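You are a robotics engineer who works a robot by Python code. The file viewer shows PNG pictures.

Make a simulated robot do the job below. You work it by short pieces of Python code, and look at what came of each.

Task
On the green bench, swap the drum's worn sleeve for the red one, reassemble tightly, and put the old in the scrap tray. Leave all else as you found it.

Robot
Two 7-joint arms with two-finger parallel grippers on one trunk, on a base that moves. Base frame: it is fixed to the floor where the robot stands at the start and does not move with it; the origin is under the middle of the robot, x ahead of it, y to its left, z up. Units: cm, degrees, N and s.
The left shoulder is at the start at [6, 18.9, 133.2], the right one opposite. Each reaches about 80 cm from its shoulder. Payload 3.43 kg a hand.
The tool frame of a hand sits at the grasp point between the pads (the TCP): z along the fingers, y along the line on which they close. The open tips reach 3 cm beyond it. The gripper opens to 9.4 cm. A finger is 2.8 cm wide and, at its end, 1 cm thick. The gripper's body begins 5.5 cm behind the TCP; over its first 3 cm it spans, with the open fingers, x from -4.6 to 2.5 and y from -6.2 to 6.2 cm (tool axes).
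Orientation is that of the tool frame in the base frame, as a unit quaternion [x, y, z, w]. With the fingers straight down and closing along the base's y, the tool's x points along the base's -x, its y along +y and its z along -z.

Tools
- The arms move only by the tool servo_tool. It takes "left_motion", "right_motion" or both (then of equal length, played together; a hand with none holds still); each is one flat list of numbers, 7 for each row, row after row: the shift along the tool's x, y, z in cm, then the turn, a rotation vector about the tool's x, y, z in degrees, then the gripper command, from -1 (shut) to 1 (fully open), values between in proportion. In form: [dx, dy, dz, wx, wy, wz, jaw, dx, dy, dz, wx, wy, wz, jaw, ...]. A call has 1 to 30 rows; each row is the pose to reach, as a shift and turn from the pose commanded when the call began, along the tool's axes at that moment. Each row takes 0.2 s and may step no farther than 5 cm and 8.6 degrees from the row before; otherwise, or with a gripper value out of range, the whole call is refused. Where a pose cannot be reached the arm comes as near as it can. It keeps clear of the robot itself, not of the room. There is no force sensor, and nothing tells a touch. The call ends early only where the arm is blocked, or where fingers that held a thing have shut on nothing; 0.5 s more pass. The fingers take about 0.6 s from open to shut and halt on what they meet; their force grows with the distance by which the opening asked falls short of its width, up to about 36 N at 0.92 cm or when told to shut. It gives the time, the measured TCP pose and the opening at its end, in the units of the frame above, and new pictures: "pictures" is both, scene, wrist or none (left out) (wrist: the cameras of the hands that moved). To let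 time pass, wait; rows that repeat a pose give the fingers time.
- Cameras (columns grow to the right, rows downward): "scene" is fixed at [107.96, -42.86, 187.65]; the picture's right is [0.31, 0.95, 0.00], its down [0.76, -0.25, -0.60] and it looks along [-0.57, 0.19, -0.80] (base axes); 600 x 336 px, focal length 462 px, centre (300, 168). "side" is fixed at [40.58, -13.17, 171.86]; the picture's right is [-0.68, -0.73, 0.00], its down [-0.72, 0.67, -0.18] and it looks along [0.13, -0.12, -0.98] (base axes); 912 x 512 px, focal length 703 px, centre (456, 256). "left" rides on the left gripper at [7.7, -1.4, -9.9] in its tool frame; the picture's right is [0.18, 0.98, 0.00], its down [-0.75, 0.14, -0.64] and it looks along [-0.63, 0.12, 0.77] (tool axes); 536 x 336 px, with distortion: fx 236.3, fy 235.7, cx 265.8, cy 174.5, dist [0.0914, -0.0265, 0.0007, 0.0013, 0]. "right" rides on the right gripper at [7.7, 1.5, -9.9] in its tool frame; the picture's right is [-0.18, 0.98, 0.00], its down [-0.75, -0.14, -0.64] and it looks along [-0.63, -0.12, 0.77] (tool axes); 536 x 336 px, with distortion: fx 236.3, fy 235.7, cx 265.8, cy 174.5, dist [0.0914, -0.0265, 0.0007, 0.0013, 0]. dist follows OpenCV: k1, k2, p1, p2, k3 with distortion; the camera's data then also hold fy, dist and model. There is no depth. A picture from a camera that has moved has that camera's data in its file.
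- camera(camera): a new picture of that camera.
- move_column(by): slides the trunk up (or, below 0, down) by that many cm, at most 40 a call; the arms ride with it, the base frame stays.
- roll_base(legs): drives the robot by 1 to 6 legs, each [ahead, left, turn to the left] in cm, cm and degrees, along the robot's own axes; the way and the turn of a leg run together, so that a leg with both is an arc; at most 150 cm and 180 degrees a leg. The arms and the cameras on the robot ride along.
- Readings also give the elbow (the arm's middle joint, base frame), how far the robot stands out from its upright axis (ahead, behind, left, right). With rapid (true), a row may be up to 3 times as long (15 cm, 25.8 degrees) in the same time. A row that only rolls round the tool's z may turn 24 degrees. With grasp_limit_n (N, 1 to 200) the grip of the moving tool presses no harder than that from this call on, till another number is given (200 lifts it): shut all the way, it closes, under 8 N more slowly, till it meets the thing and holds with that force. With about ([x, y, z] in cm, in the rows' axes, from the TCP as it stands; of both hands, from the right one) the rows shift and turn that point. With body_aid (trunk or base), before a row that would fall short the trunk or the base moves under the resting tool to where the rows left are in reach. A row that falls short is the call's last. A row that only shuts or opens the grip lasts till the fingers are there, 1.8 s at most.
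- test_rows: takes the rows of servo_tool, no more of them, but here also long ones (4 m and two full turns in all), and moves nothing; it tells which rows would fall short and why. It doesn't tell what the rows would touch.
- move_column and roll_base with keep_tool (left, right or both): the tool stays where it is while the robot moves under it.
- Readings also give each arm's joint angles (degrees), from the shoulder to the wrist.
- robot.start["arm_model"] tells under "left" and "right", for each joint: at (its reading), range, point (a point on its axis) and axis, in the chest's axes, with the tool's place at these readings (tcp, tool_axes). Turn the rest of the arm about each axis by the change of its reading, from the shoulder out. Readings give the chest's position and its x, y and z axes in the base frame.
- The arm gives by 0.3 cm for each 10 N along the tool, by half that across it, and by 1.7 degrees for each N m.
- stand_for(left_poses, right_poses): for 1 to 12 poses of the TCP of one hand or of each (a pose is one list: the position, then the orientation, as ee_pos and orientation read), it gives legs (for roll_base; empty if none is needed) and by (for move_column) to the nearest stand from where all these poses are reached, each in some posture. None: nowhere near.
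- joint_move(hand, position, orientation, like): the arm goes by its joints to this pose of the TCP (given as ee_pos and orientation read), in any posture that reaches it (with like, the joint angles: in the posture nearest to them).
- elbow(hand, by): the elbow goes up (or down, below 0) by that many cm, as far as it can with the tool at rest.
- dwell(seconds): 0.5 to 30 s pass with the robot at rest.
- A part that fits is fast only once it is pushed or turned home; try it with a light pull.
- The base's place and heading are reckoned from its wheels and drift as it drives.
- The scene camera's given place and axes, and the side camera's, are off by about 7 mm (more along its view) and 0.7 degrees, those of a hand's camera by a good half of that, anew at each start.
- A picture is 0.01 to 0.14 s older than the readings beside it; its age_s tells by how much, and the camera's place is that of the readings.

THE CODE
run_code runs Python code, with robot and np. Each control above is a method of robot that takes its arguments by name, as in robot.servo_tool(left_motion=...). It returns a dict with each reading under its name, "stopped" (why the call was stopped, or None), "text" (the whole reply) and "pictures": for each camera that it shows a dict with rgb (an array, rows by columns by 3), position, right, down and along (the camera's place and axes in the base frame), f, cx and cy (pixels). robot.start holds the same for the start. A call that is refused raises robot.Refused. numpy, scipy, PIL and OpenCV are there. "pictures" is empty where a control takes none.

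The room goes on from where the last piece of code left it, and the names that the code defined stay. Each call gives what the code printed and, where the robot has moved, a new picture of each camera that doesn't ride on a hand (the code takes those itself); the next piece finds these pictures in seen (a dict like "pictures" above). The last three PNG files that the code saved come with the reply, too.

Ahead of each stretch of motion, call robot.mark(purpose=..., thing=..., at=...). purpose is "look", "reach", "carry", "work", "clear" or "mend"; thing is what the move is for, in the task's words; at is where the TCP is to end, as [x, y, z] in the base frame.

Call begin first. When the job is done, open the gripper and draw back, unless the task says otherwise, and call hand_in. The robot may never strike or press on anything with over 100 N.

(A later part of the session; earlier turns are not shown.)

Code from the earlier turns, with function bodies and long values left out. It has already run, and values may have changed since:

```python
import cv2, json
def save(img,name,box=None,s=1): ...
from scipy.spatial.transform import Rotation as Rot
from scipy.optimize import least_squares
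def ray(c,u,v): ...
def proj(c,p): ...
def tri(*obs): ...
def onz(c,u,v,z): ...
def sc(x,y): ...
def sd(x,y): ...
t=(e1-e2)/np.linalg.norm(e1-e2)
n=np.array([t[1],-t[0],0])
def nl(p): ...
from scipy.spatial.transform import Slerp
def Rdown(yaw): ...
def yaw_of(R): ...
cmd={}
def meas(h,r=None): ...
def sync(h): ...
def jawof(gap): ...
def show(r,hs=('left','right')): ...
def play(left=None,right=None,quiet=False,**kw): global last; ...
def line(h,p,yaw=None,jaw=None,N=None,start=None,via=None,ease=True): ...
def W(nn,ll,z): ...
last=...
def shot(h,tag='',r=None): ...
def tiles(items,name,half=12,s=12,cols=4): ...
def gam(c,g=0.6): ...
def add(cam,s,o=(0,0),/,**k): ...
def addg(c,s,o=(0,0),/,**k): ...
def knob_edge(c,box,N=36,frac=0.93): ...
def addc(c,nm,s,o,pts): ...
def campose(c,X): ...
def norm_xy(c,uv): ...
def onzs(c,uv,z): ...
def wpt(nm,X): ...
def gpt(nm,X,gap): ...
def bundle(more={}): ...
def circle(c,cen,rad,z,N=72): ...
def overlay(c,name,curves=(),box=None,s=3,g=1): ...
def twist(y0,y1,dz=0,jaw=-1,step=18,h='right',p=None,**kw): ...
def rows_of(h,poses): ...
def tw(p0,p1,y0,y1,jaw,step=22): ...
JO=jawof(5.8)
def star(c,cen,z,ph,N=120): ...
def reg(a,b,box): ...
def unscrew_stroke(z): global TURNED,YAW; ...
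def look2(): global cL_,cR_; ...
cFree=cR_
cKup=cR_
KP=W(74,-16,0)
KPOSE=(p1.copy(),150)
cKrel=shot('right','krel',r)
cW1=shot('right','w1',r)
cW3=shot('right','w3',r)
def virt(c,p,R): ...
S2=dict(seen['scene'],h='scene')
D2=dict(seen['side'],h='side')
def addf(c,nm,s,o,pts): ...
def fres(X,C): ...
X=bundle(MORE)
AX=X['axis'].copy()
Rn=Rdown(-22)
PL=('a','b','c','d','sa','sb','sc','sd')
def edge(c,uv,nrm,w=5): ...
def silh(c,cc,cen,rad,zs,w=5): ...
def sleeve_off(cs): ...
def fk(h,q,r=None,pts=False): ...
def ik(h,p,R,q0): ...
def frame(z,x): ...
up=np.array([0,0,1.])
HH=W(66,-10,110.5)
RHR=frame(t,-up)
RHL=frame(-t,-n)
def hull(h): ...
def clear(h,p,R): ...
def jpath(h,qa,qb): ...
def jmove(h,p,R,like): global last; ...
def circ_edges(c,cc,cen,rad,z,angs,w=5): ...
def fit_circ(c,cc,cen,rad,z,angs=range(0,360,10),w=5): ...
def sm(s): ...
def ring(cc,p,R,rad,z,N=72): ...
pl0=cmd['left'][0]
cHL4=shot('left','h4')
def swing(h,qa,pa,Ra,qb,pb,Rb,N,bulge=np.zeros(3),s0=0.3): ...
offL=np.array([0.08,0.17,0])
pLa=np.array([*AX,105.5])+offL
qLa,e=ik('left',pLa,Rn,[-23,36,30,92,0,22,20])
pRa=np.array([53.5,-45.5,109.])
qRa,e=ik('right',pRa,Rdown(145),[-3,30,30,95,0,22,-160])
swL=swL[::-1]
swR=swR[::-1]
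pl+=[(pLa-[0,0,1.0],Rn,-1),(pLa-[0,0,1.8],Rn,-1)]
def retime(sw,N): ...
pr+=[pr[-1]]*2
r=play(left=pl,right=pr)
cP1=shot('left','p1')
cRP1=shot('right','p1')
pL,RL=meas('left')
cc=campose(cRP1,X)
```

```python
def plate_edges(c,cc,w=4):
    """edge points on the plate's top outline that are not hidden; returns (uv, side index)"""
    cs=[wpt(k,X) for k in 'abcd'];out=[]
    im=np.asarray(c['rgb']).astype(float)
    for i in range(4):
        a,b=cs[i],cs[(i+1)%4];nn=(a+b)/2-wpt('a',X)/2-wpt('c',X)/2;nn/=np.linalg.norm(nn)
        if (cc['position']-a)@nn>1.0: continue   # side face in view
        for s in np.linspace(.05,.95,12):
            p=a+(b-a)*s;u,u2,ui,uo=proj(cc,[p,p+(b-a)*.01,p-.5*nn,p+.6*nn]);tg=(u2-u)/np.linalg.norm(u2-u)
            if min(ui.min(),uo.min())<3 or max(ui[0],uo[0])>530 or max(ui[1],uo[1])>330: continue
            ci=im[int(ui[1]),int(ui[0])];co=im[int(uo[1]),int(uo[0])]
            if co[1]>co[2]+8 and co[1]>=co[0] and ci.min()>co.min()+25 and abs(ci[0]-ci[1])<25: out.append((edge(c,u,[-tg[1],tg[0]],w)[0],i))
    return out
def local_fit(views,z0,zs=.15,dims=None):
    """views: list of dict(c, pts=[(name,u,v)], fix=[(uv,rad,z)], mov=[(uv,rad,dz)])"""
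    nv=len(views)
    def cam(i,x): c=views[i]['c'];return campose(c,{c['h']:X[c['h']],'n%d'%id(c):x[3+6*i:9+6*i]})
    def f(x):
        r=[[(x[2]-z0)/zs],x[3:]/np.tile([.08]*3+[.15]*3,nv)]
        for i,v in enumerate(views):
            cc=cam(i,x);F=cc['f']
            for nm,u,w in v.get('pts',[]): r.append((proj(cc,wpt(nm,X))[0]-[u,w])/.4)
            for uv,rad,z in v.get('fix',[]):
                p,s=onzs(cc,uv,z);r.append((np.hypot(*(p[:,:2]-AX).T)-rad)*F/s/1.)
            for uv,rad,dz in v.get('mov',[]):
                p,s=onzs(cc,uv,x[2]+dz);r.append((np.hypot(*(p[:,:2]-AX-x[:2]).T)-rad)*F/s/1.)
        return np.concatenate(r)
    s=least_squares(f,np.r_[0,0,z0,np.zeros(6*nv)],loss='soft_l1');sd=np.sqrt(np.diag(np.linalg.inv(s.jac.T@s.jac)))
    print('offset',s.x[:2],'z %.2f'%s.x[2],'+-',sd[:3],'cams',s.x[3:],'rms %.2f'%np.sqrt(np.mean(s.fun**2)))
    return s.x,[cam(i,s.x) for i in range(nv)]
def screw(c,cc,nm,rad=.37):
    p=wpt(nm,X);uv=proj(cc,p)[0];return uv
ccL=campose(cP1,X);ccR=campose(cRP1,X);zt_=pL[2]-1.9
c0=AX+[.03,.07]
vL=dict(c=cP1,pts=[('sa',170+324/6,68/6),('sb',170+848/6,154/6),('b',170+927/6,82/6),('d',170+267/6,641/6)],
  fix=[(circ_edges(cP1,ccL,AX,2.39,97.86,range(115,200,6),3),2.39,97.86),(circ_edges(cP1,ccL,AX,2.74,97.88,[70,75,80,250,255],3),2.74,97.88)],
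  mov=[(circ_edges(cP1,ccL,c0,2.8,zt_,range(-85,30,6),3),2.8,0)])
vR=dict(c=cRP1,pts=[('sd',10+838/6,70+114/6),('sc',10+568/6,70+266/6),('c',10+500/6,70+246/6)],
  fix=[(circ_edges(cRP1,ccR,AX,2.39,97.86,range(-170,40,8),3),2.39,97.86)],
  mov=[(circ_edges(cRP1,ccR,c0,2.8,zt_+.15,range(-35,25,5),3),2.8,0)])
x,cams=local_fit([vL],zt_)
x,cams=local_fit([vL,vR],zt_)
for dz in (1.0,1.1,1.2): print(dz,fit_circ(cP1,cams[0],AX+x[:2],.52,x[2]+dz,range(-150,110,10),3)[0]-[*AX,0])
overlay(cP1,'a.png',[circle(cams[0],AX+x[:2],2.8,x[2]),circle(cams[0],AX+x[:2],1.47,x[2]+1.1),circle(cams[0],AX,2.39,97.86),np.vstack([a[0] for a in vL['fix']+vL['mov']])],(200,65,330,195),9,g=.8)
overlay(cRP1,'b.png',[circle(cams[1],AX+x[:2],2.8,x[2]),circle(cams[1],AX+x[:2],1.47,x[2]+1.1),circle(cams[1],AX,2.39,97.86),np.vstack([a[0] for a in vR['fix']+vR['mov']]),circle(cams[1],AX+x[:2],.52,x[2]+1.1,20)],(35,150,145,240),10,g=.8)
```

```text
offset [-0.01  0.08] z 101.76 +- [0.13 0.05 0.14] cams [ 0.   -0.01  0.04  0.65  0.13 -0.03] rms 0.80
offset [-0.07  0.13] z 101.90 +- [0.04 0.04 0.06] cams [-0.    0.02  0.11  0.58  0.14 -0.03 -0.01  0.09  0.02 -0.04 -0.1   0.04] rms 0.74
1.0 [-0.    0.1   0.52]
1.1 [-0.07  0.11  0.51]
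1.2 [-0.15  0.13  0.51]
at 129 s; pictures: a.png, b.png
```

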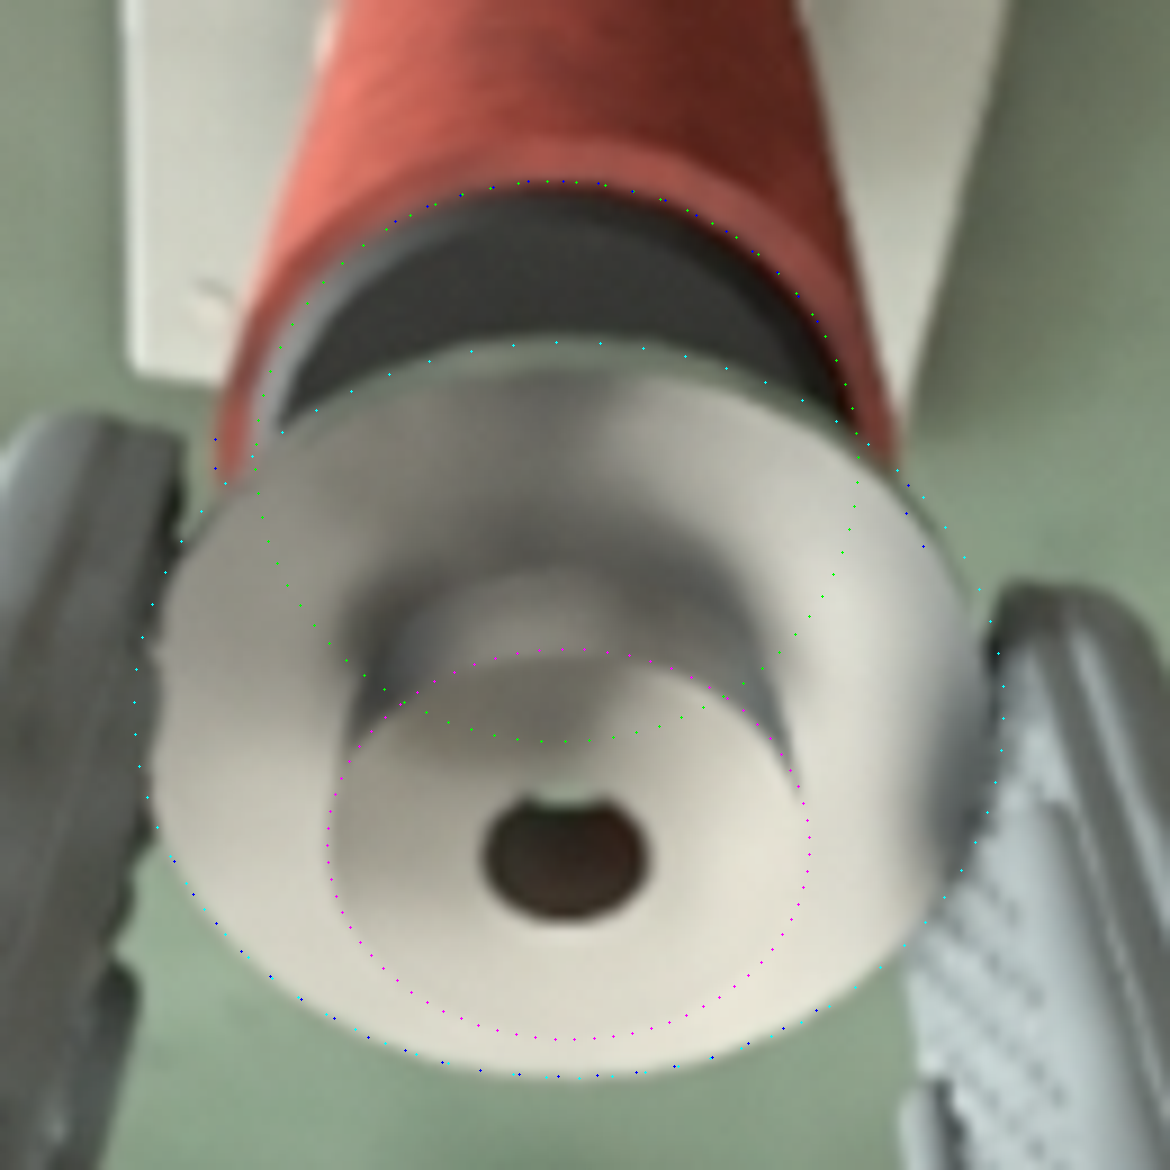

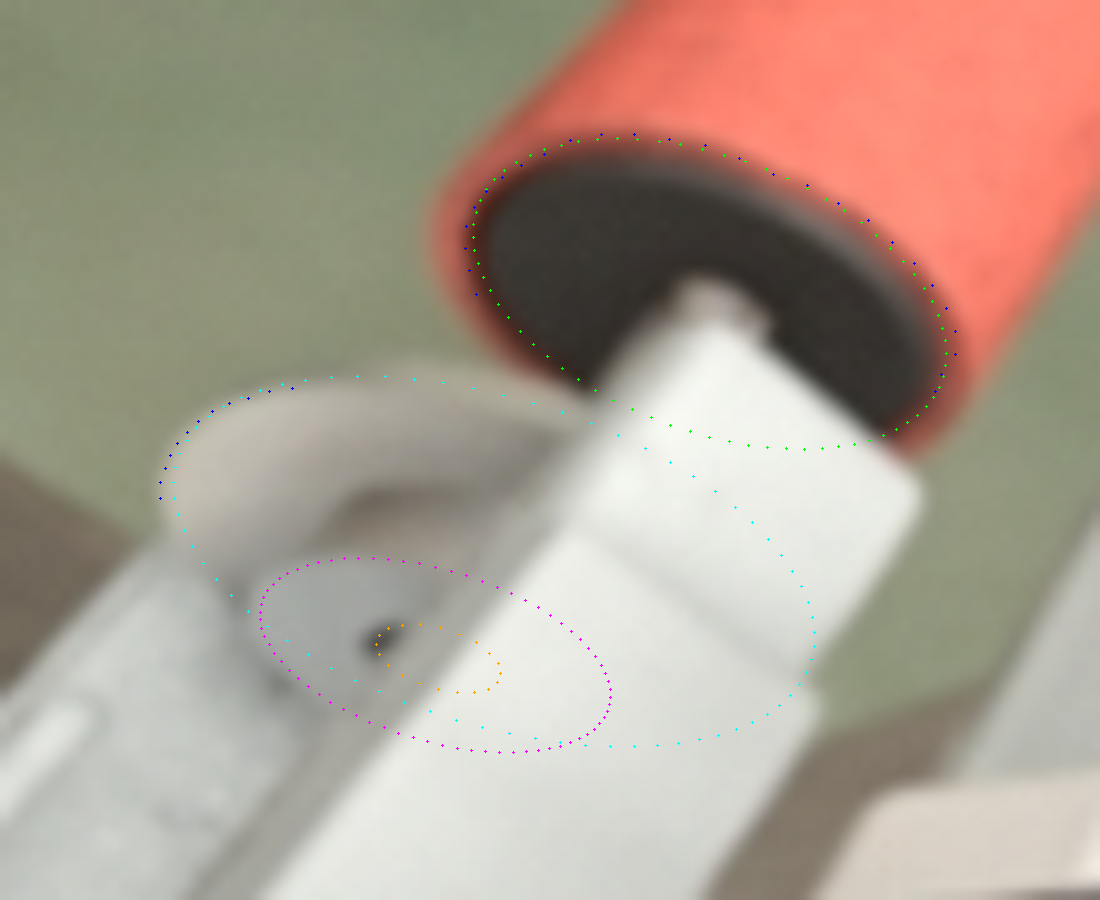

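```python
def track(c,ref,pts,half=7,guess=None):
    out=[]
    g=lambda c: cv2.cvtColor(np.asarray(c['rgb']).astype(np.uint8),cv2.COLOR_RGB2GRAY).astype(np.float32)
    A,B_=g(ref),g(c);ca,cb=campose(ref,{ref['h']:X[ref['h']]}),campose(c,{c['h']:X[c['h']]})
    for nm,u,v in pts:
        d=proj(cb,wpt(nm,X))[0]-proj(ca,wpt(nm,X))[0]
        T=cv2.resize(cv2.getRectSubPix(A,(2*half,2*half),(u-.5,v-.5)),None,fx=5,fy=5,interpolation=cv2.INTER_CUBIC)
        I=cv2.resize(cv2.getRectSubPix(B_,(2*half+10,2*half+10),(float(u+d[0]-.5),float(v+d[1]-.5))),None,fx=5,fy=5,interpolation=cv2.INTER_CUBIC)
        m=cv2.matchTemplate(I,T,cv2.TM_CCOEFF_NORMED);_,s,_,l=cv2.minMaxLoc(m)
        if s>.75: out.append((nm,u+d[0]+l[0]/5-5,v+d[1]+l[1]/5-5))
    return out
vL0,vR0=vL,vR
def washer_off():
    global cP,cRP
    cP=shot('left');cRP=shot('right');pL,_=meas('left');zt_=pL[2]-1.8
    ccL=campose(cP,X);ccR=campose(cRP,X)
    vL=dict(c=cP,pts=track(cP,cP1,vL0['pts']),fix=[(circ_edges(cP,ccL,AX,2.39,97.86,range(124,194,6),3),2.39,97.86)],mov=[(circ_edges(cP,ccL,pL[:2],2.8,zt_,range(-85,30,6),3),2.8,0)])
    vR=dict(c=cRP,pts=track(cRP,cRP1,vR0['pts']),fix=[(circ_edges(cRP,ccR,AX,2.39,97.86,range(-140,30,8),3),2.41,97.86)],mov=[(circ_edges(cRP,ccR,AX,2.8,zt_,range(-35,25,5),3),2.8,0)])
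    x,cams=local_fit([vL,vR],zt_)
    print('silh',silh(cP,cams[0],AX,2.74,[93,95,96,97])[1].T)
    overlay(cP,'a.png',[circle(cams[0],AX,2.8,x[2]),circle(cams[0],AX,1.47,x[2]+1.1),circle(cams[0],AX,2.39,97.86)],(200,65,330,195),7,g=.8)
    overlay(cRP,'b.png',[circle(cams[1],AX,2.8,x[2]),circle(cams[1],AX,1.47,x[2]+1.1),circle(cams[1],AX,2.39,97.86)],(35,150,145,240),8,g=.8)
    return x[:3]
r=play(left=line('left',cmd['left'][0]+[0.03,-0.12,-0.8],N=2,ease=False));d=washer_off()
```

```text
t 130.2 stopped None
  left [ 59.15 -24.62 103.01] yaw -21.8 gap 5.37 err [0.03 0.07 0.11] [-0.34  0.07  0.21] q [-22.5, 37.1, 38.4, 82.9, 0.7, 21.4, 18.8]
offset [0.16 0.3 ] z 101.25 +- [0.05 0.05 0.05] cams [ 0.1  -0.02 -0.02  0.52  0.06  0.07  0.04  0.02  0.14 -0.02  0.03 -0.02] rms 1.16
silh [[93.   95.   96.   97.  ]
 [ 0.05  0.03  0.04  0.01]
 [ 2.69  2.68  2.66  2.68]]
at 130 s; pictures: scene, side, a.png, b.png
```

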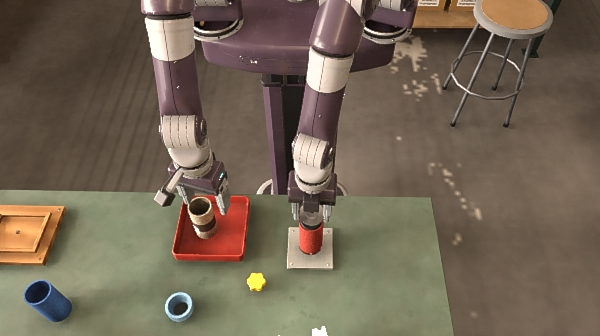

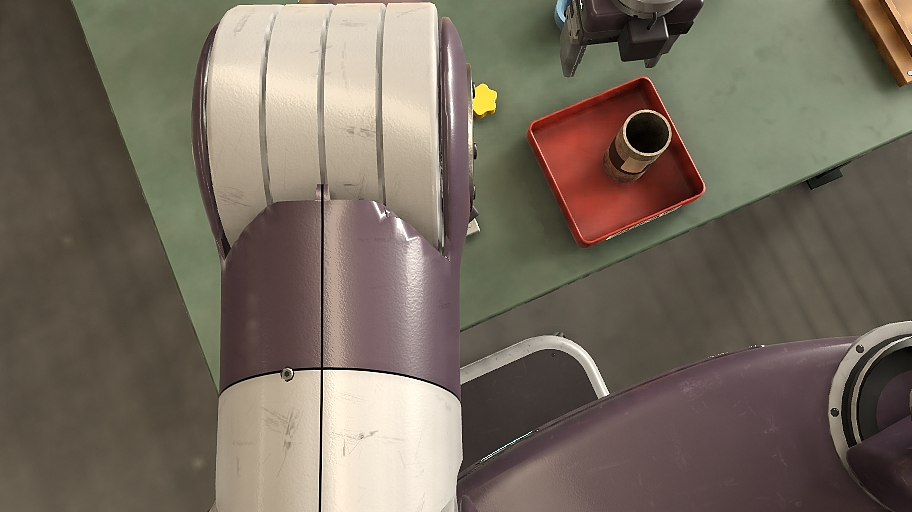

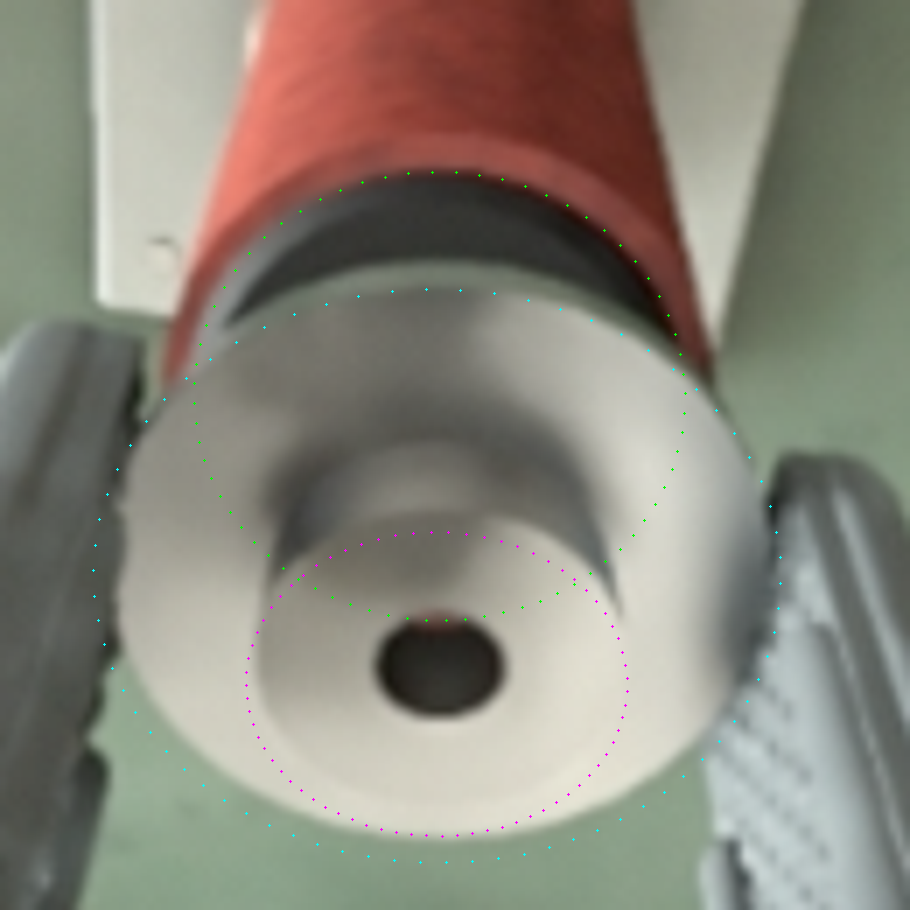

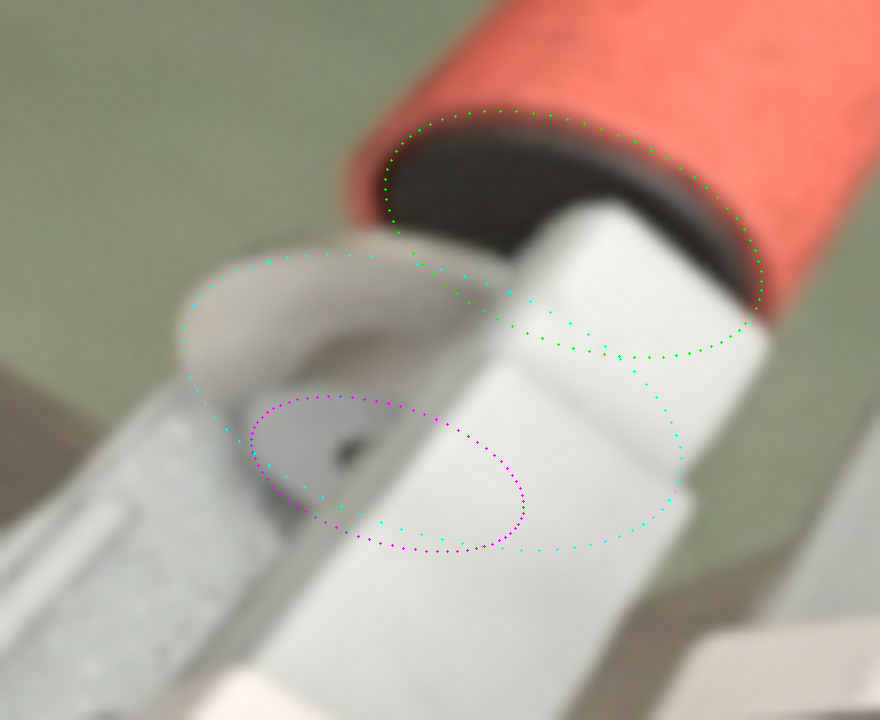

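```python
cc=campose(cW1,X);print('disc',fit_circ(cW1,cc,AX,2.8,98.3,list(range(50,215,6)),4),'all',fit_circ(cW1,cc,AX,2.8,98.3,range(0,360,6),2))
cc=campose(cW3,X);print('boss',fit_circ(cW3,cc,AX,1.47,99.4+3.2,range(0,360,10),3),fit_circ(cW3,cc,AX,.52,99.4+3.2,range(30,270,10),3))
print(reg(cP1,cP,(235,130,295,190)))
x1,cams1=local_fit([vL0],101.76)
hole=circ_edges(cP1,cams1[0],AX+x1[:2],.52,x1[2]+1.1,range(-140,100,10),3)
side=np.array([(157,660),(152,740),(975,600),(990,680),(560,368),(420,385),(700,390),(830,452),(300,440)])/9+(200,65)
movL=[(vL0['mov'][0][0],2.78,0),(side,2.78,0),(hole,.51,1.1)]
def washer_off(new=True):
    global cP,cRP
    if new: cP=shot('left');cRP=shot('right')
    pL=cP['tcp'];zt_=pL[2]-1.9
    ccL=campose(cP,X);ccR=campose(cRP,X)
    vL=dict(c=cP,pts=track(cP,cP1,vL0['pts']),fix=[(circ_edges(cP,ccL,AX,2.39,97.86,range(124,194,6),3),2.39,97.86)],mov=movL)
    vR=dict(c=cRP,pts=track(cRP,cRP1,vR0['pts']),fix=[(circ_edges(cRP,ccR,AX,2.39,97.86,range(-140,30,8),3),2.43,97.86)],mov=[(circ_edges(cRP,ccR,AX,2.8,zt_,range(-25,25,5),3),2.8,0)])
    local_fit([vL],zt_)
    x,cams=local_fit([vL,vR],zt_)
    print('silh',silh(cP,cams[0],AX,2.74,[93,95,96,97])[1].T,silh(cRP,cams[1],AX,2.74,[91,93,95,97])[1].T)
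    overlay(cP,'a.png',[circle(cams[0],AX,2.78,x[2]),circle(cams[0],AX,1.47,x[2]+1.1),circle(cams[0],AX,2.39,97.86),circle(cams[0],AX,.51,x[2]+1.1,24)],(200,65,330,195),7,g=.8)
    overlay(cRP,'b.png',[circle(cams[1],AX,2.78,x[2]),circle(cams[1],AX,1.47,x[2]+1.1),circle(cams[1],AX,2.39,97.86),circle(cams[1],AX,.51,x[2]+1.1,24)],(35,150,145,240),8,g=.8)
    return x[:3]
d=washer_off(False)
```

```text
disc (array([ 58.96, -24.6 ,   2.77]), np.float64(0.006249917779375152)) all (array([ 58.99, -24.67,   2.81]), np.float64(0.017147998548395143))
boss (array([ 58.98, -24.66,   1.49]), np.float64(0.024344955434756)) (array([ 58.95, -24.67,   0.54]), np.float64(0.0033433361920912506))
(array([-0.03, -0.01], dtype=float32), 0.999)
offset [0.   0.08] z 101.75 +- [0.13 0.05 0.14] cams [ 0.   -0.01  0.04  0.65  0.13 -0.03] rms 0.80
offset [0.12 0.03] z 100.87 +- [0.06 0.05 0.1 ] cams [0.09 0.03 0.08 0.39 0.09 0.05] rms 0.58
offset [0.06 0.07] z 101.01 +- [0.04 0.04 0.07] cams [ 0.07  0.05  0.17  0.29  0.05  0.04  0.02  0.06  0.04 -0.01 -0.03  0.01] rms 0.55
silh [[93.   95.   96.   97.  ]
 [ 0.08  0.06  0.08  0.06]
 [ 2.7   2.69  2.67  2.69]] [[91.   93.   95.   97.  ]
 [-0.01 -0.01 -0.03 -0.01]
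 [ 2.71  2.72  2.69  2.73]]
at 130 s; pictures: a.png, b.png
```

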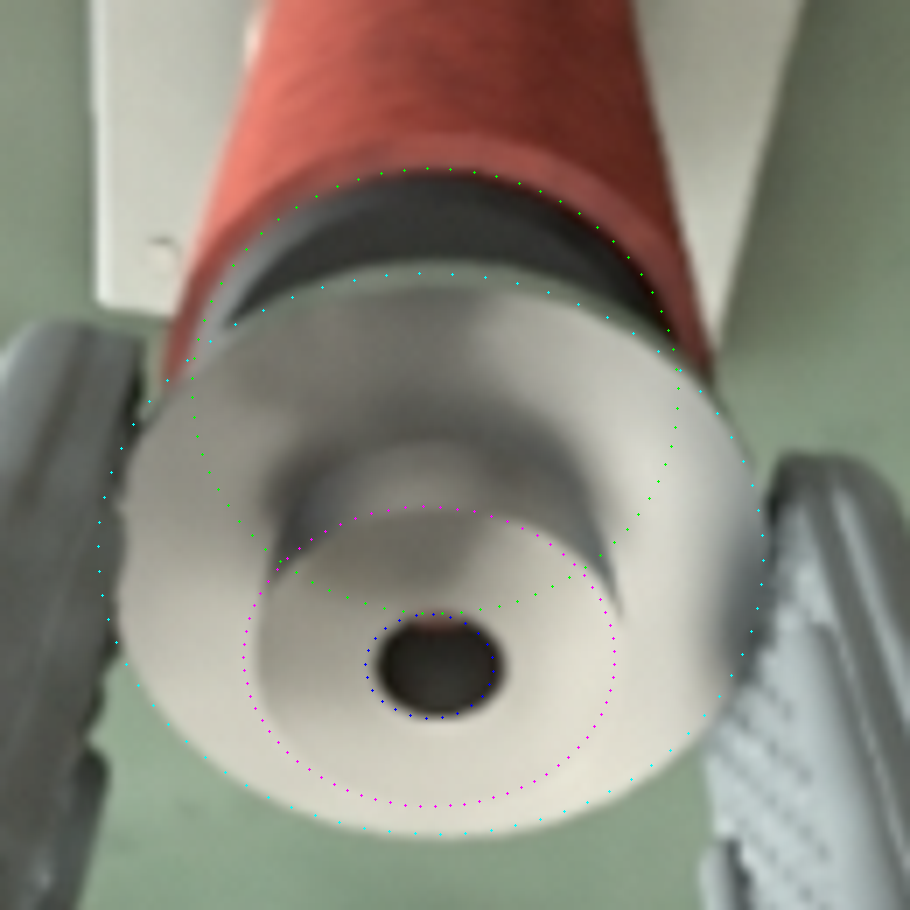

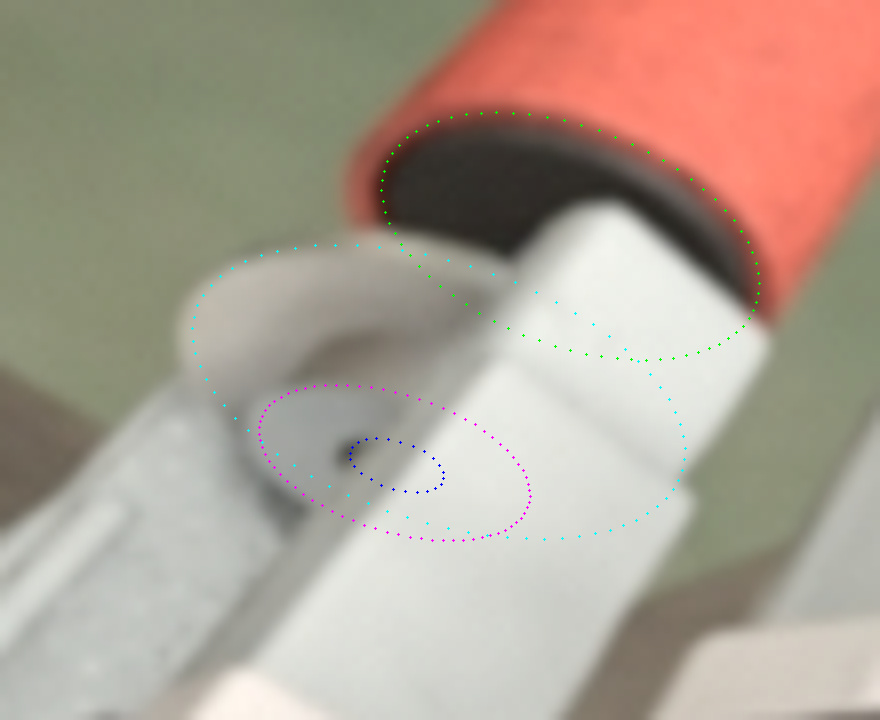

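```python
p1=cmd['left'][0]+[-0.08,-0.04,0]
r=play(left=[(p1-[0,0,z],Rn,-1) for z in (.05,.2,.4,.65)]);d=washer_off();print('slip',reg(cP1,cP,(235,130,295,190)))
```

```text
t 131.3 stopped None
  left [ 59.1  -24.71 102.34] yaw -21.8 gap 5.37 err [0.06 0.02 0.09] [-0.34  0.07  0.21] q [-22.6, 37.9, 38.6, 82.4, 0.8, 20.9, 18.8]
offset [ 0.06 -0.  ] z 100.34 +- [0.06 0.04 0.08] cams [-0.05 -0.02  0.    0.23  0.2   0.04] rms 0.53
offset [-0.02  0.02] z 100.46 +- [0.04 0.04 0.06] cams [-0.08 -0.01  0.04  0.2   0.13  0.03  0.01  0.01  0.02  0.04 -0.07  0.05] rms 0.85
silh [[93.   95.   96.   97.  ]
 [ 0.08  0.07  0.14  0.07]
 [ 2.69  2.69  2.63  2.68]] [[91.   93.   95.   97.  ]
 [ 0.3  -0.01 -0.02  0.  ]
 [ 2.97  2.72  2.7   2.74]]
slip (array([ 0.  , -0.01], dtype=float32), 0.997)
at 131 s; pictures: scene, side, a.png, b.png
```

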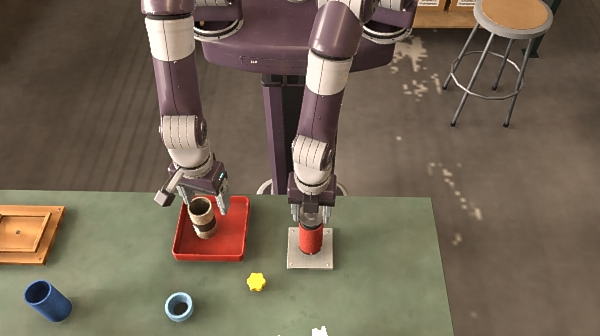

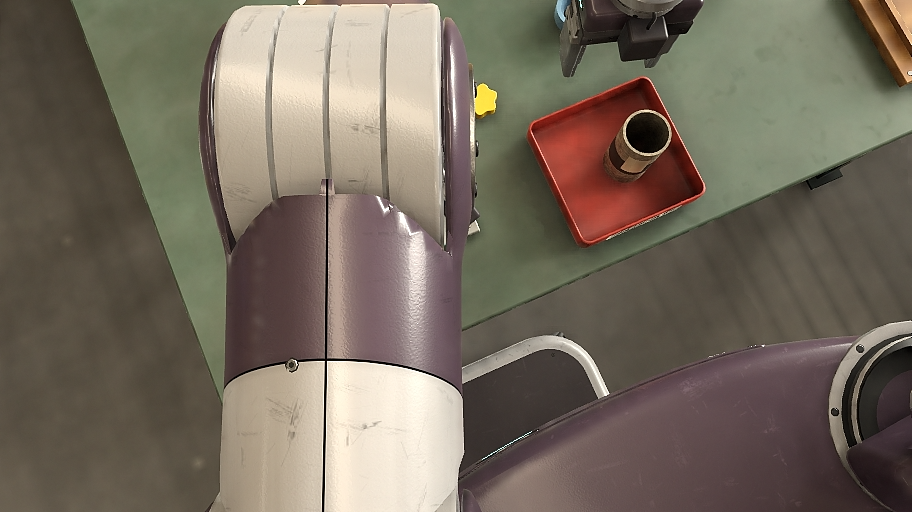

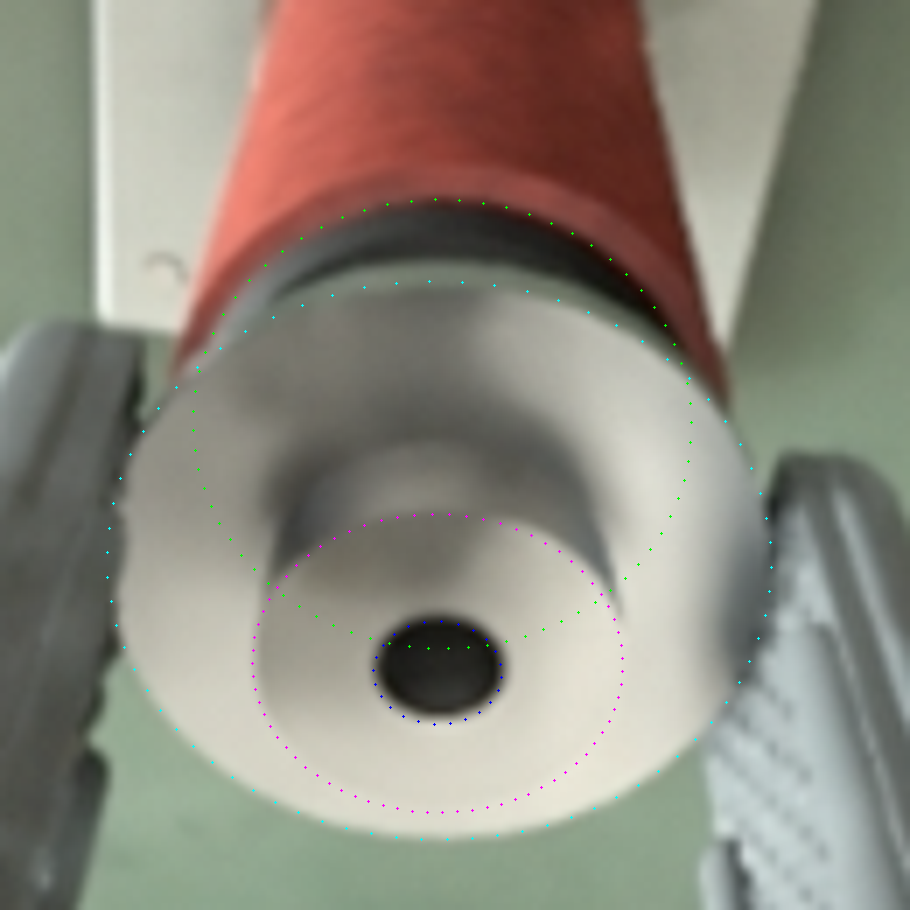

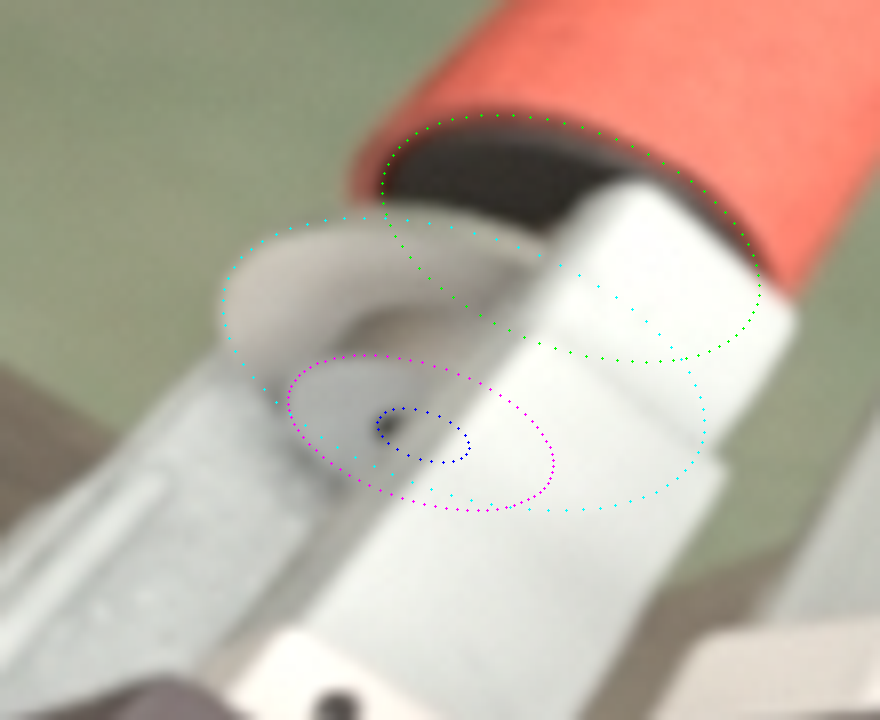

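```python
p1=cmd['left'][0].copy()
r=play(left=line('left',p1-[0,0,1.42],N=4));cP2=shot('left')
save(gam(cP2,.8)['rgb'],'a.png',(190,55,340,205),6)
cc=campose(cKrel,X)
def knob_fit(c,z,cen,frac=0.85):
    uv=knob_edge(c,(220,100,320,205),N=60,frac=frac);cc=campose(c,{c['h']:X[c['h']]})
    def f(x):
        p,s=onzs(cc,uv,z);d=p[:,:2]-x[:2];a=np.arctan2(d[:,1],d[:,0]);return (np.hypot(*d.T)-X['knob'][1]-X['knob'][2]*np.cos(6*(a-np.radians(x[2]))))*20
    b=min((least_squares(f,[*cen,ph],loss='soft_l1') for ph in (0,20,40)),key=lambda s:s.cost);return b.x,b.cost
print(knob_fit(cKrel,86.72,KP[:2]),cKrel['tcp'],KPOSE)
print('knob moved?',reg(D2,robot.camera(camera='side')['pictures']['side'],(478,85,492,122)),reg(S2,robot.camera(camera='scene')['pictures']['scene'],(243,268,270,296)))
```

```text
t 132.5 stopped None
  left [ 59.21 -24.76 100.79] yaw -21.8 gap 5.37 err [ 0.17 -0.03 -0.04] [-0.34  0.07  0.21] q [-22.6, 40.3, 38.9, 80.9, 0.8, 19.7, 18.8]
(array([ 64.59, -39.97,  15.64]), np.float64(124.99774964209772)) [ 64.35 -39.53  87.19] (array([ 64.42, -39.77,  87.03]), 150)
knob moved? (array([0., 0.], dtype=float32), 0.997) (array([ 0.03, -0.08], dtype=float32), 0.999)
at 132 s; pictures: scene, side, a.png
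```

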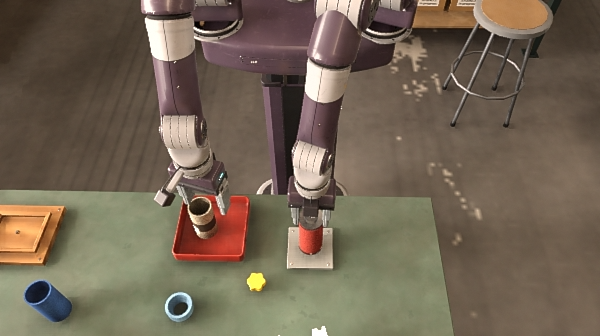

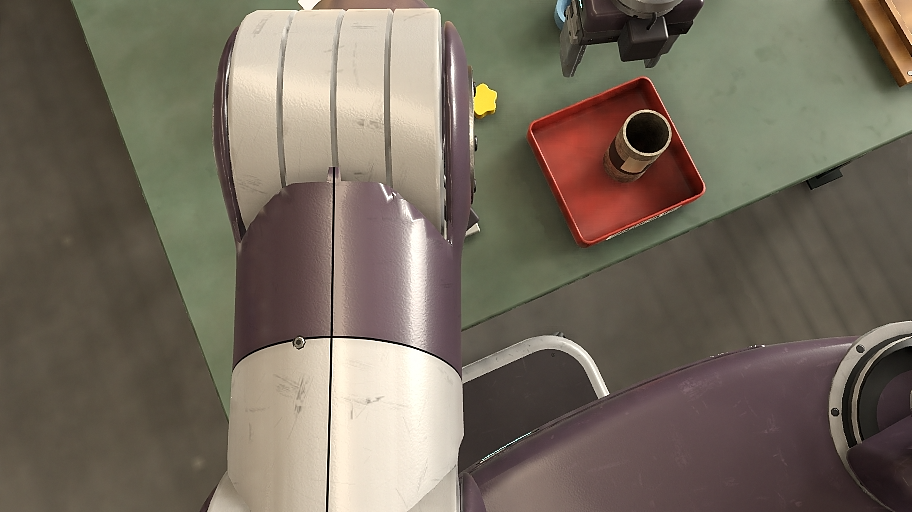

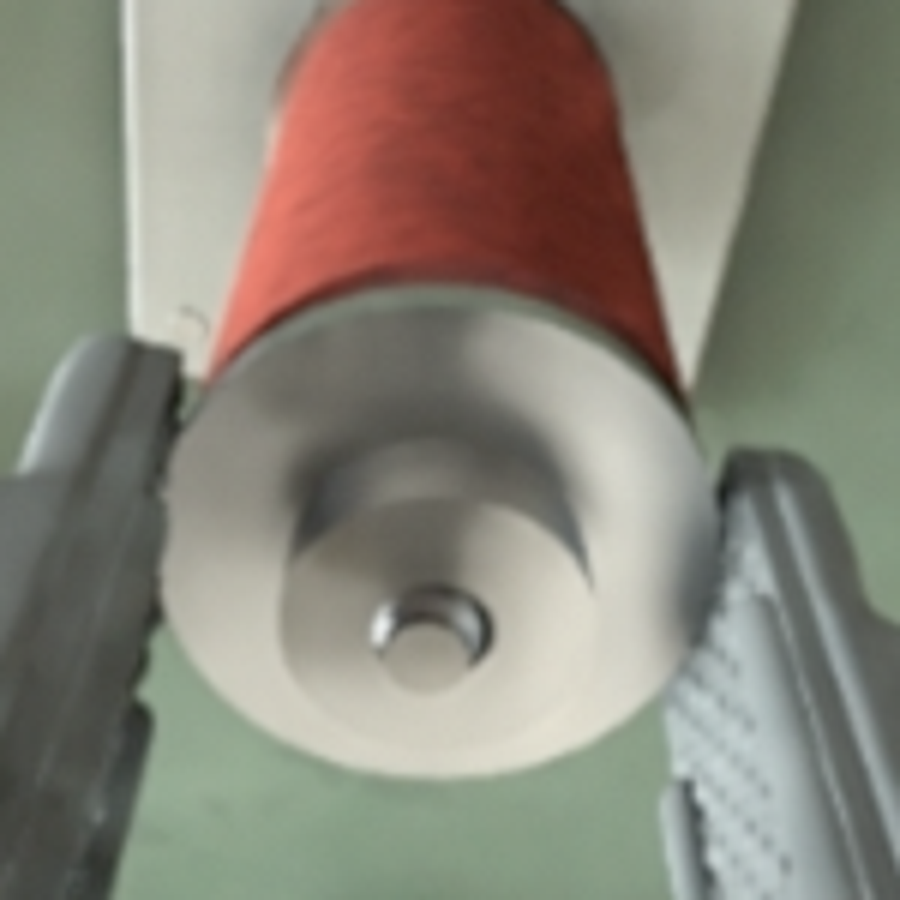

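```python
LP=np.array([57.5,-1.2,110.5]);print(proj(virt(cP2,LP,Rdown(-30)),[[*AX,103],[*AX,98],[*AX,85]]))
robot.mark(purpose='clear',thing="the washer",at=[float(x) for x in LP])
p0=cmd['left'][0].copy()
r=play(left=[(p0,Rn,jawof(7.4))]);cP3=shot('left');save(gam(cP3,.8)['rgb'],'c.png',(190,55,340,205),5)
robot.mark(purpose='reach',thing="the drum's knob (left hand draws aside)",at=[64.35,-39.55,87.35])
pl=line('left',LP,yaw=-30,N=12,via=[p0+[0,0,9]]);
pk=np.array([64.38,-39.65,90.3])
pr=[cmd['right']]*5+line('right',pk,yaw=150,N=12,jaw=JO,via=[[pk[0],pk[1],104]])
pl+=[pl[-1]]*5
print([round(np.linalg.norm((a[0]+a[1].apply(hull('left')))[:,None]-(b[0]+b[1].apply(hull('right')))[None],axis=2).min()) for a,b in zip(pl,pr)],min(min(clear('right',p,R)[:2]) for p,R,_ in pr))
r=play(left=pl,right=pr)
cK1=shot('right');cLK1=shot('left')
cc=campose(cK1,X);overlay(cK1,'a.png',[circle(cc,[64.35,-39.55],2.14,86.72)],(170,40,370,220),5)
cc=campose(cLK1,X);overlay(cLK1,'b.png',[circle(cc,AX,2.8,98.3),circle(cc,AX,1.47,99.35),proj(cc,[wpt(k,X) for k in PL])],(0,10,210,210),5.5,g=.8)
```

```text
[[ 41.38 196.53]
 [ 74.04 165.36]
 [126.12 114.9 ]]
t 133.0 stopped None
  left [ 59.2  -24.77 100.75] yaw -21.8 gap 7.44 err [ 0.16 -0.04 -0.08] [0.25 0.07 0.21] q [-23.0, 40.6, 38.7, 80.6, -0.6, 20.2, 20.4]
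[8, 8, 9, 10, 12, 12, 13, 15, 17, 20, 23, 25, 25, 26, 26, 26, 26] 5.7
t 137.0 stopped None
  left [ 57.63  -1.26 110.45] yaw -29.9 gap 7.44 err [ 0.13 -0.06 -0.05] [0.03 0.11 0.09] q [13.7, 9.4, 44.2, 111.4, -0.1, 14.8, -24.7]
  right [ 64.58 -39.48  90.39] yaw 149.6 gap 5.85 err [0.2  0.17 0.09] [-0.19  0.17 -0.38] q [-12.6, 72.7, 28.7, 47.3, -0.1, 31.4, -155.8]
at 137 s; pictures: scene, side, c.png, a.png, b.png
```

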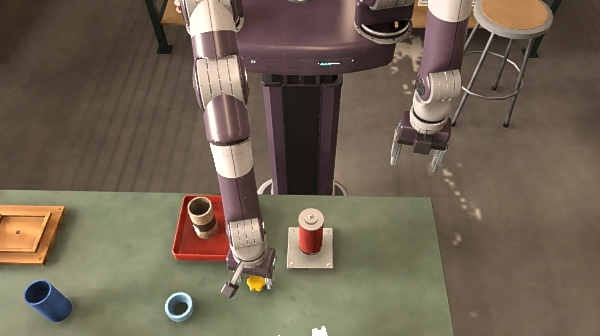

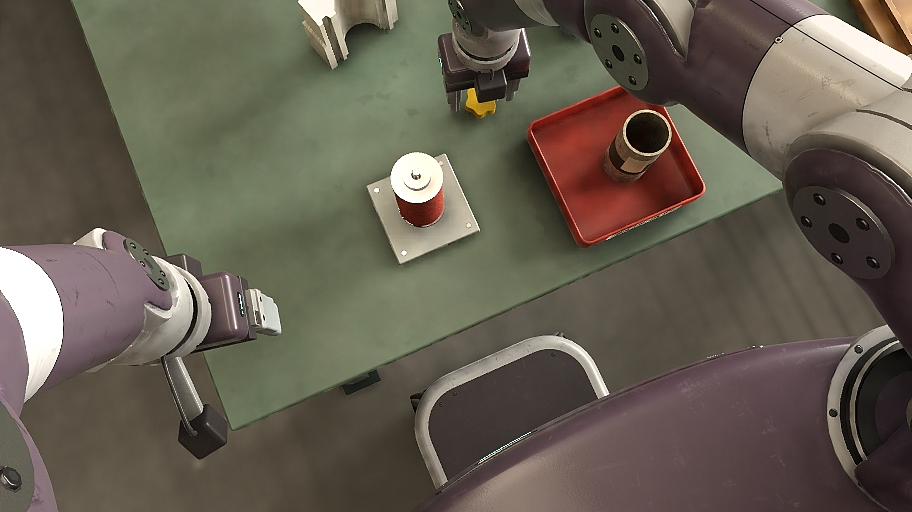

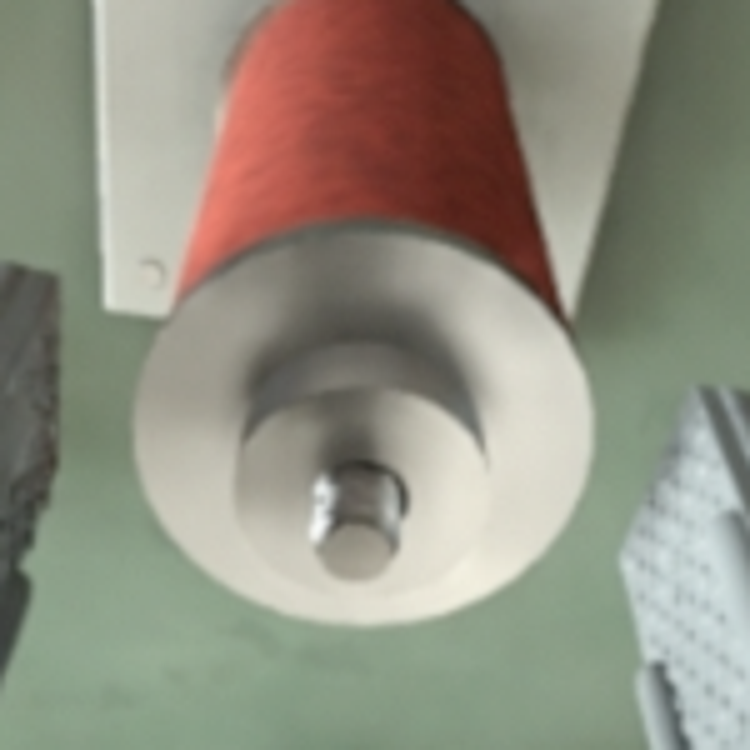

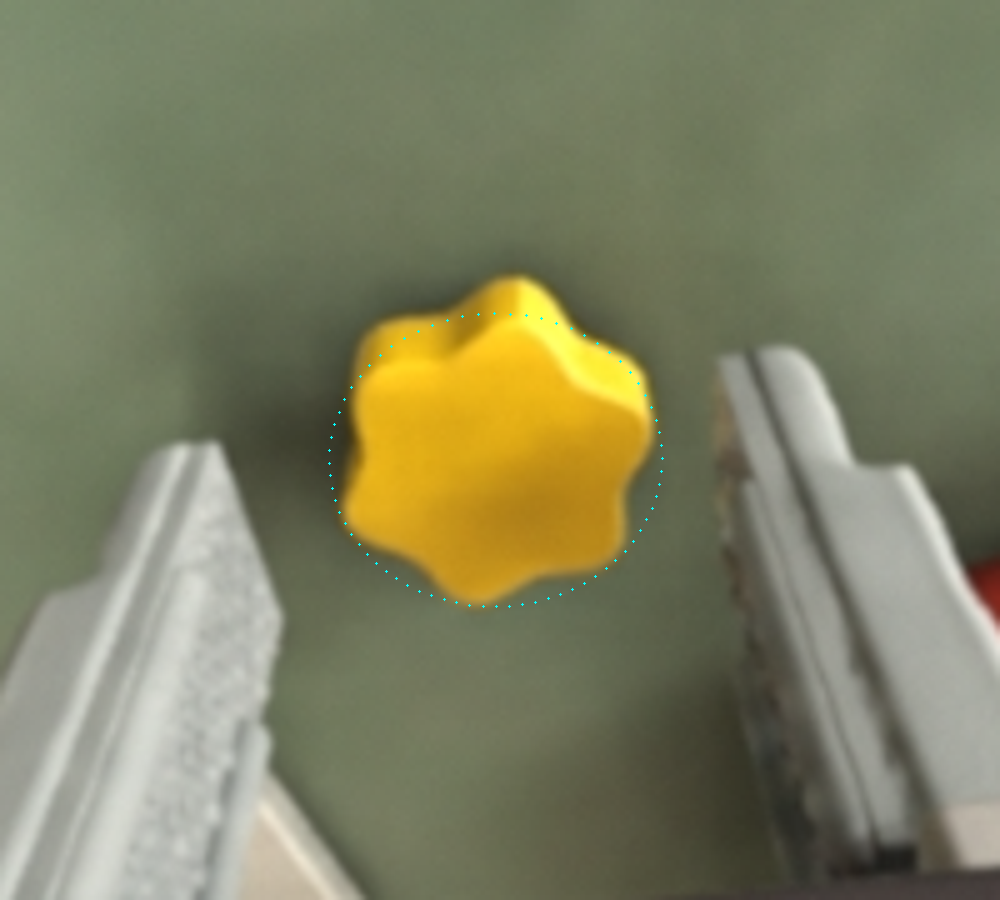

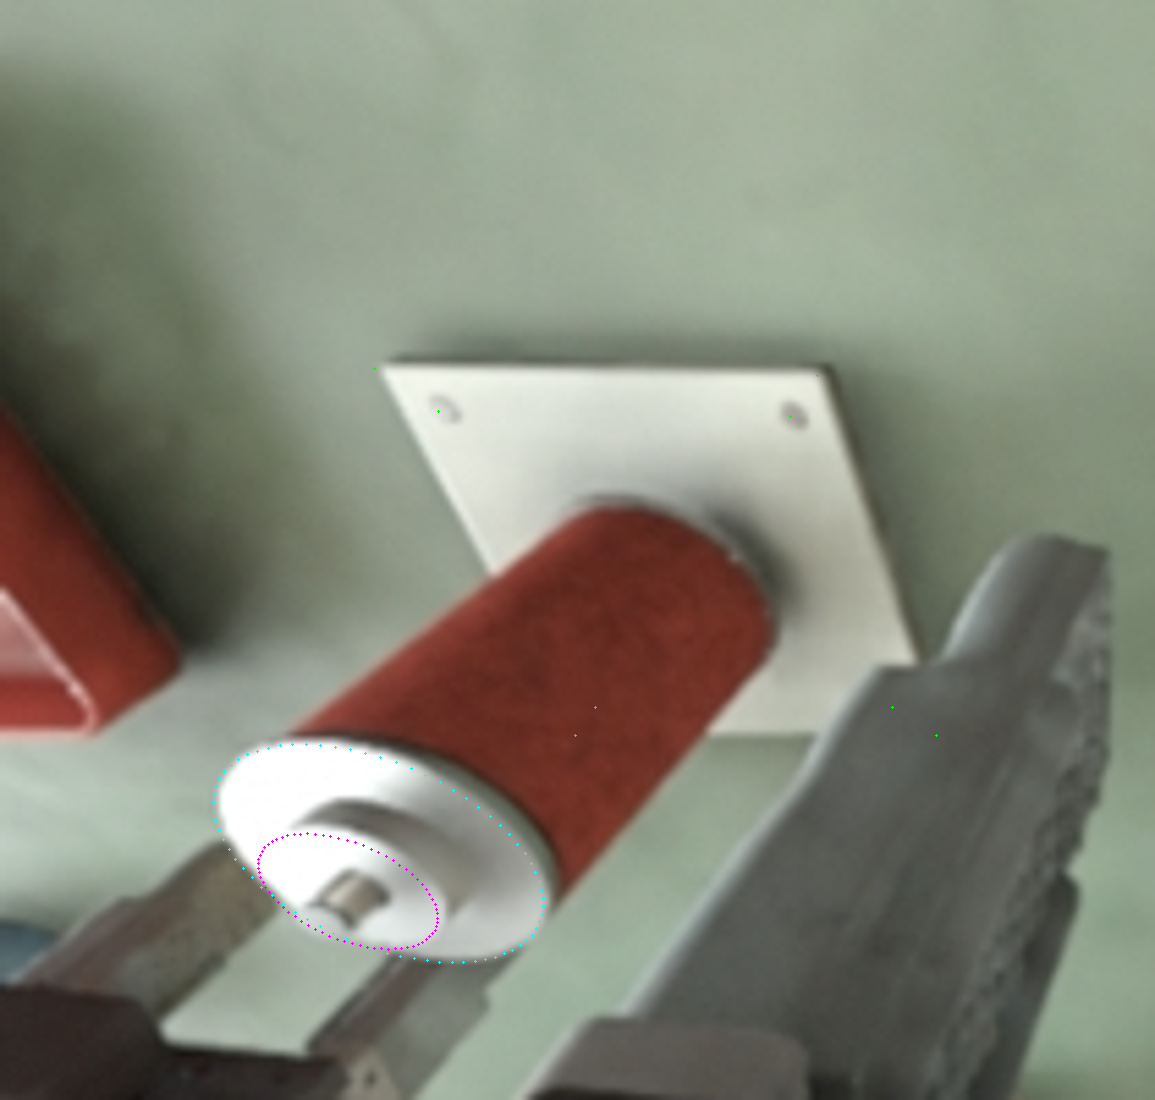

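```python
p1=cmd['right'][0]+[-0.2,-0.05,0];p1[2]=87.25;Rk=Rdown(150.3)
r=play(right=line('right',p1,yaw=Rk,N=4)+[(p1,Rk,-1)],grasp_limit_n=200);cK2=shot('right')
def ymask(c):
    im=np.asarray(c['rgb']).astype(np.float32);s=im.sum(2)+1
    m=np.clip(((im[...,0]-im[...,2])/s-0.15)/0.25,0,1)*np.clip((im[...,1]/s-.28)/.04,0,1);return dict(rgb=np.repeat((m*255)[...,None],3,2))
KB=(222,108,312,200)
print('knob in hand vs before',reg(ymask(cKup),ymask(cK2),KB))
if not r['stopped'] and 3.8<r['right_finger_gap']<4.3:
    robot.mark(purpose='carry',thing="the drum's knob (back onto the stud)",at=[float(AX[0]),float(AX[1]),103.1])
    pk=np.array([AX[0]+0.03,AX[1]-0.2,104.4])
    path=line('right',pk,yaw=175,N=17,via=[[p1[0],p1[1],103],[p1[0],p1[1],109],[pk[0],pk[1],109.5]])
    print([(round(np.linalg.norm(p[:2]-AX),1),round(p[2],1),clear('right',p,R)[0]) for p,R,_ in path])
    r=play(right=path)
cK3=shot('right');cLK3=shot('left')
print('knob in hand vs before',reg(ymask(cKup),ymask(cK3),KB))
save(np.hstack([cFree['rgb'][:220,180:360],cK3['rgb'][:220,180:360]]),'a.png',None,4)
cc=campose(cLK3,X);overlay(cLK3,'b.png',[circle(cc,AX,2.8,98.3),circle(cc,AX,1.47,99.35),proj(cc,[wpt(k,X) for k in PL])],(0,60,180,250),6,g=.8)
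```

```text
t 139.2 stopped None
  right [ 64.07 -39.57  87.14] yaw 150.2 gap 3.98 err [-0.11  0.13 -0.11] [-0.14 -0.08 -0.1 ] q [-12.5, 79.2, 26.9, 43.1, -0.3, 30.6, -156.2]
knob in hand vs before (array([-0.1 , -4.99], dtype=float32), 0.981)
[(np.float64(15.8), np.float64(89.3), np.float64(5.6)), (np.float64(15.8), np.float64(91.8), np.float64(5.5)), (np.float64(15.7), np.float64(94.5), np.float64(5.7)), (np.float64(15.5), np.float64(97.1), np.float64(6.9)), (np.float64(15.0), np.float64(99.6), np.float64(7.3)), (np.float64(14.3), np.float64(101.9), np.float64(6.5)), (np.float64(13.2), np.float64(103.8), np.float64(6.0)), (np.float64(11.8), np.float64(105.4), np.float64(5.8)), (np.float64(10.1), np.float64(106.5), np.float64(5.4)), (np.float64(8.1), np.float64(107.2), np.float64(4.6)), (np.float64(6.2), np.float64(107.5), np.float64(4.3)), (np.float64(4.3), np.float64(107.4), np.float64(4.0)), (np.float64(2.7), np.float64(107.0), np.float64(3.8)), (np.float64(1.5), np.float64(106.5), np.float64(3.8)), (np.float64(0.7), np.float64(105.8), np.float64(3.9)), (np.float64(0.3), np.float64(105.1), np.float64(3.8)), (np.float64(0.2), np.float64(104.4), np.float64(3.6))]
t 143.6 stopped None
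  right [ 59.06 -25.09 104.29] yaw 175.1 gap 3.98 err [ 0.02 -0.15 -0.11] [0.01 0.34 0.07] q [-31.4, 38.5, 37.9, 74.1, 0.4, 29.6, -162.8]
knob in hand vs before (array([-0.41, -2.95], dtype=float32), 0.994)
at 144 s; pictures: scene, side, a.png, b.png
```

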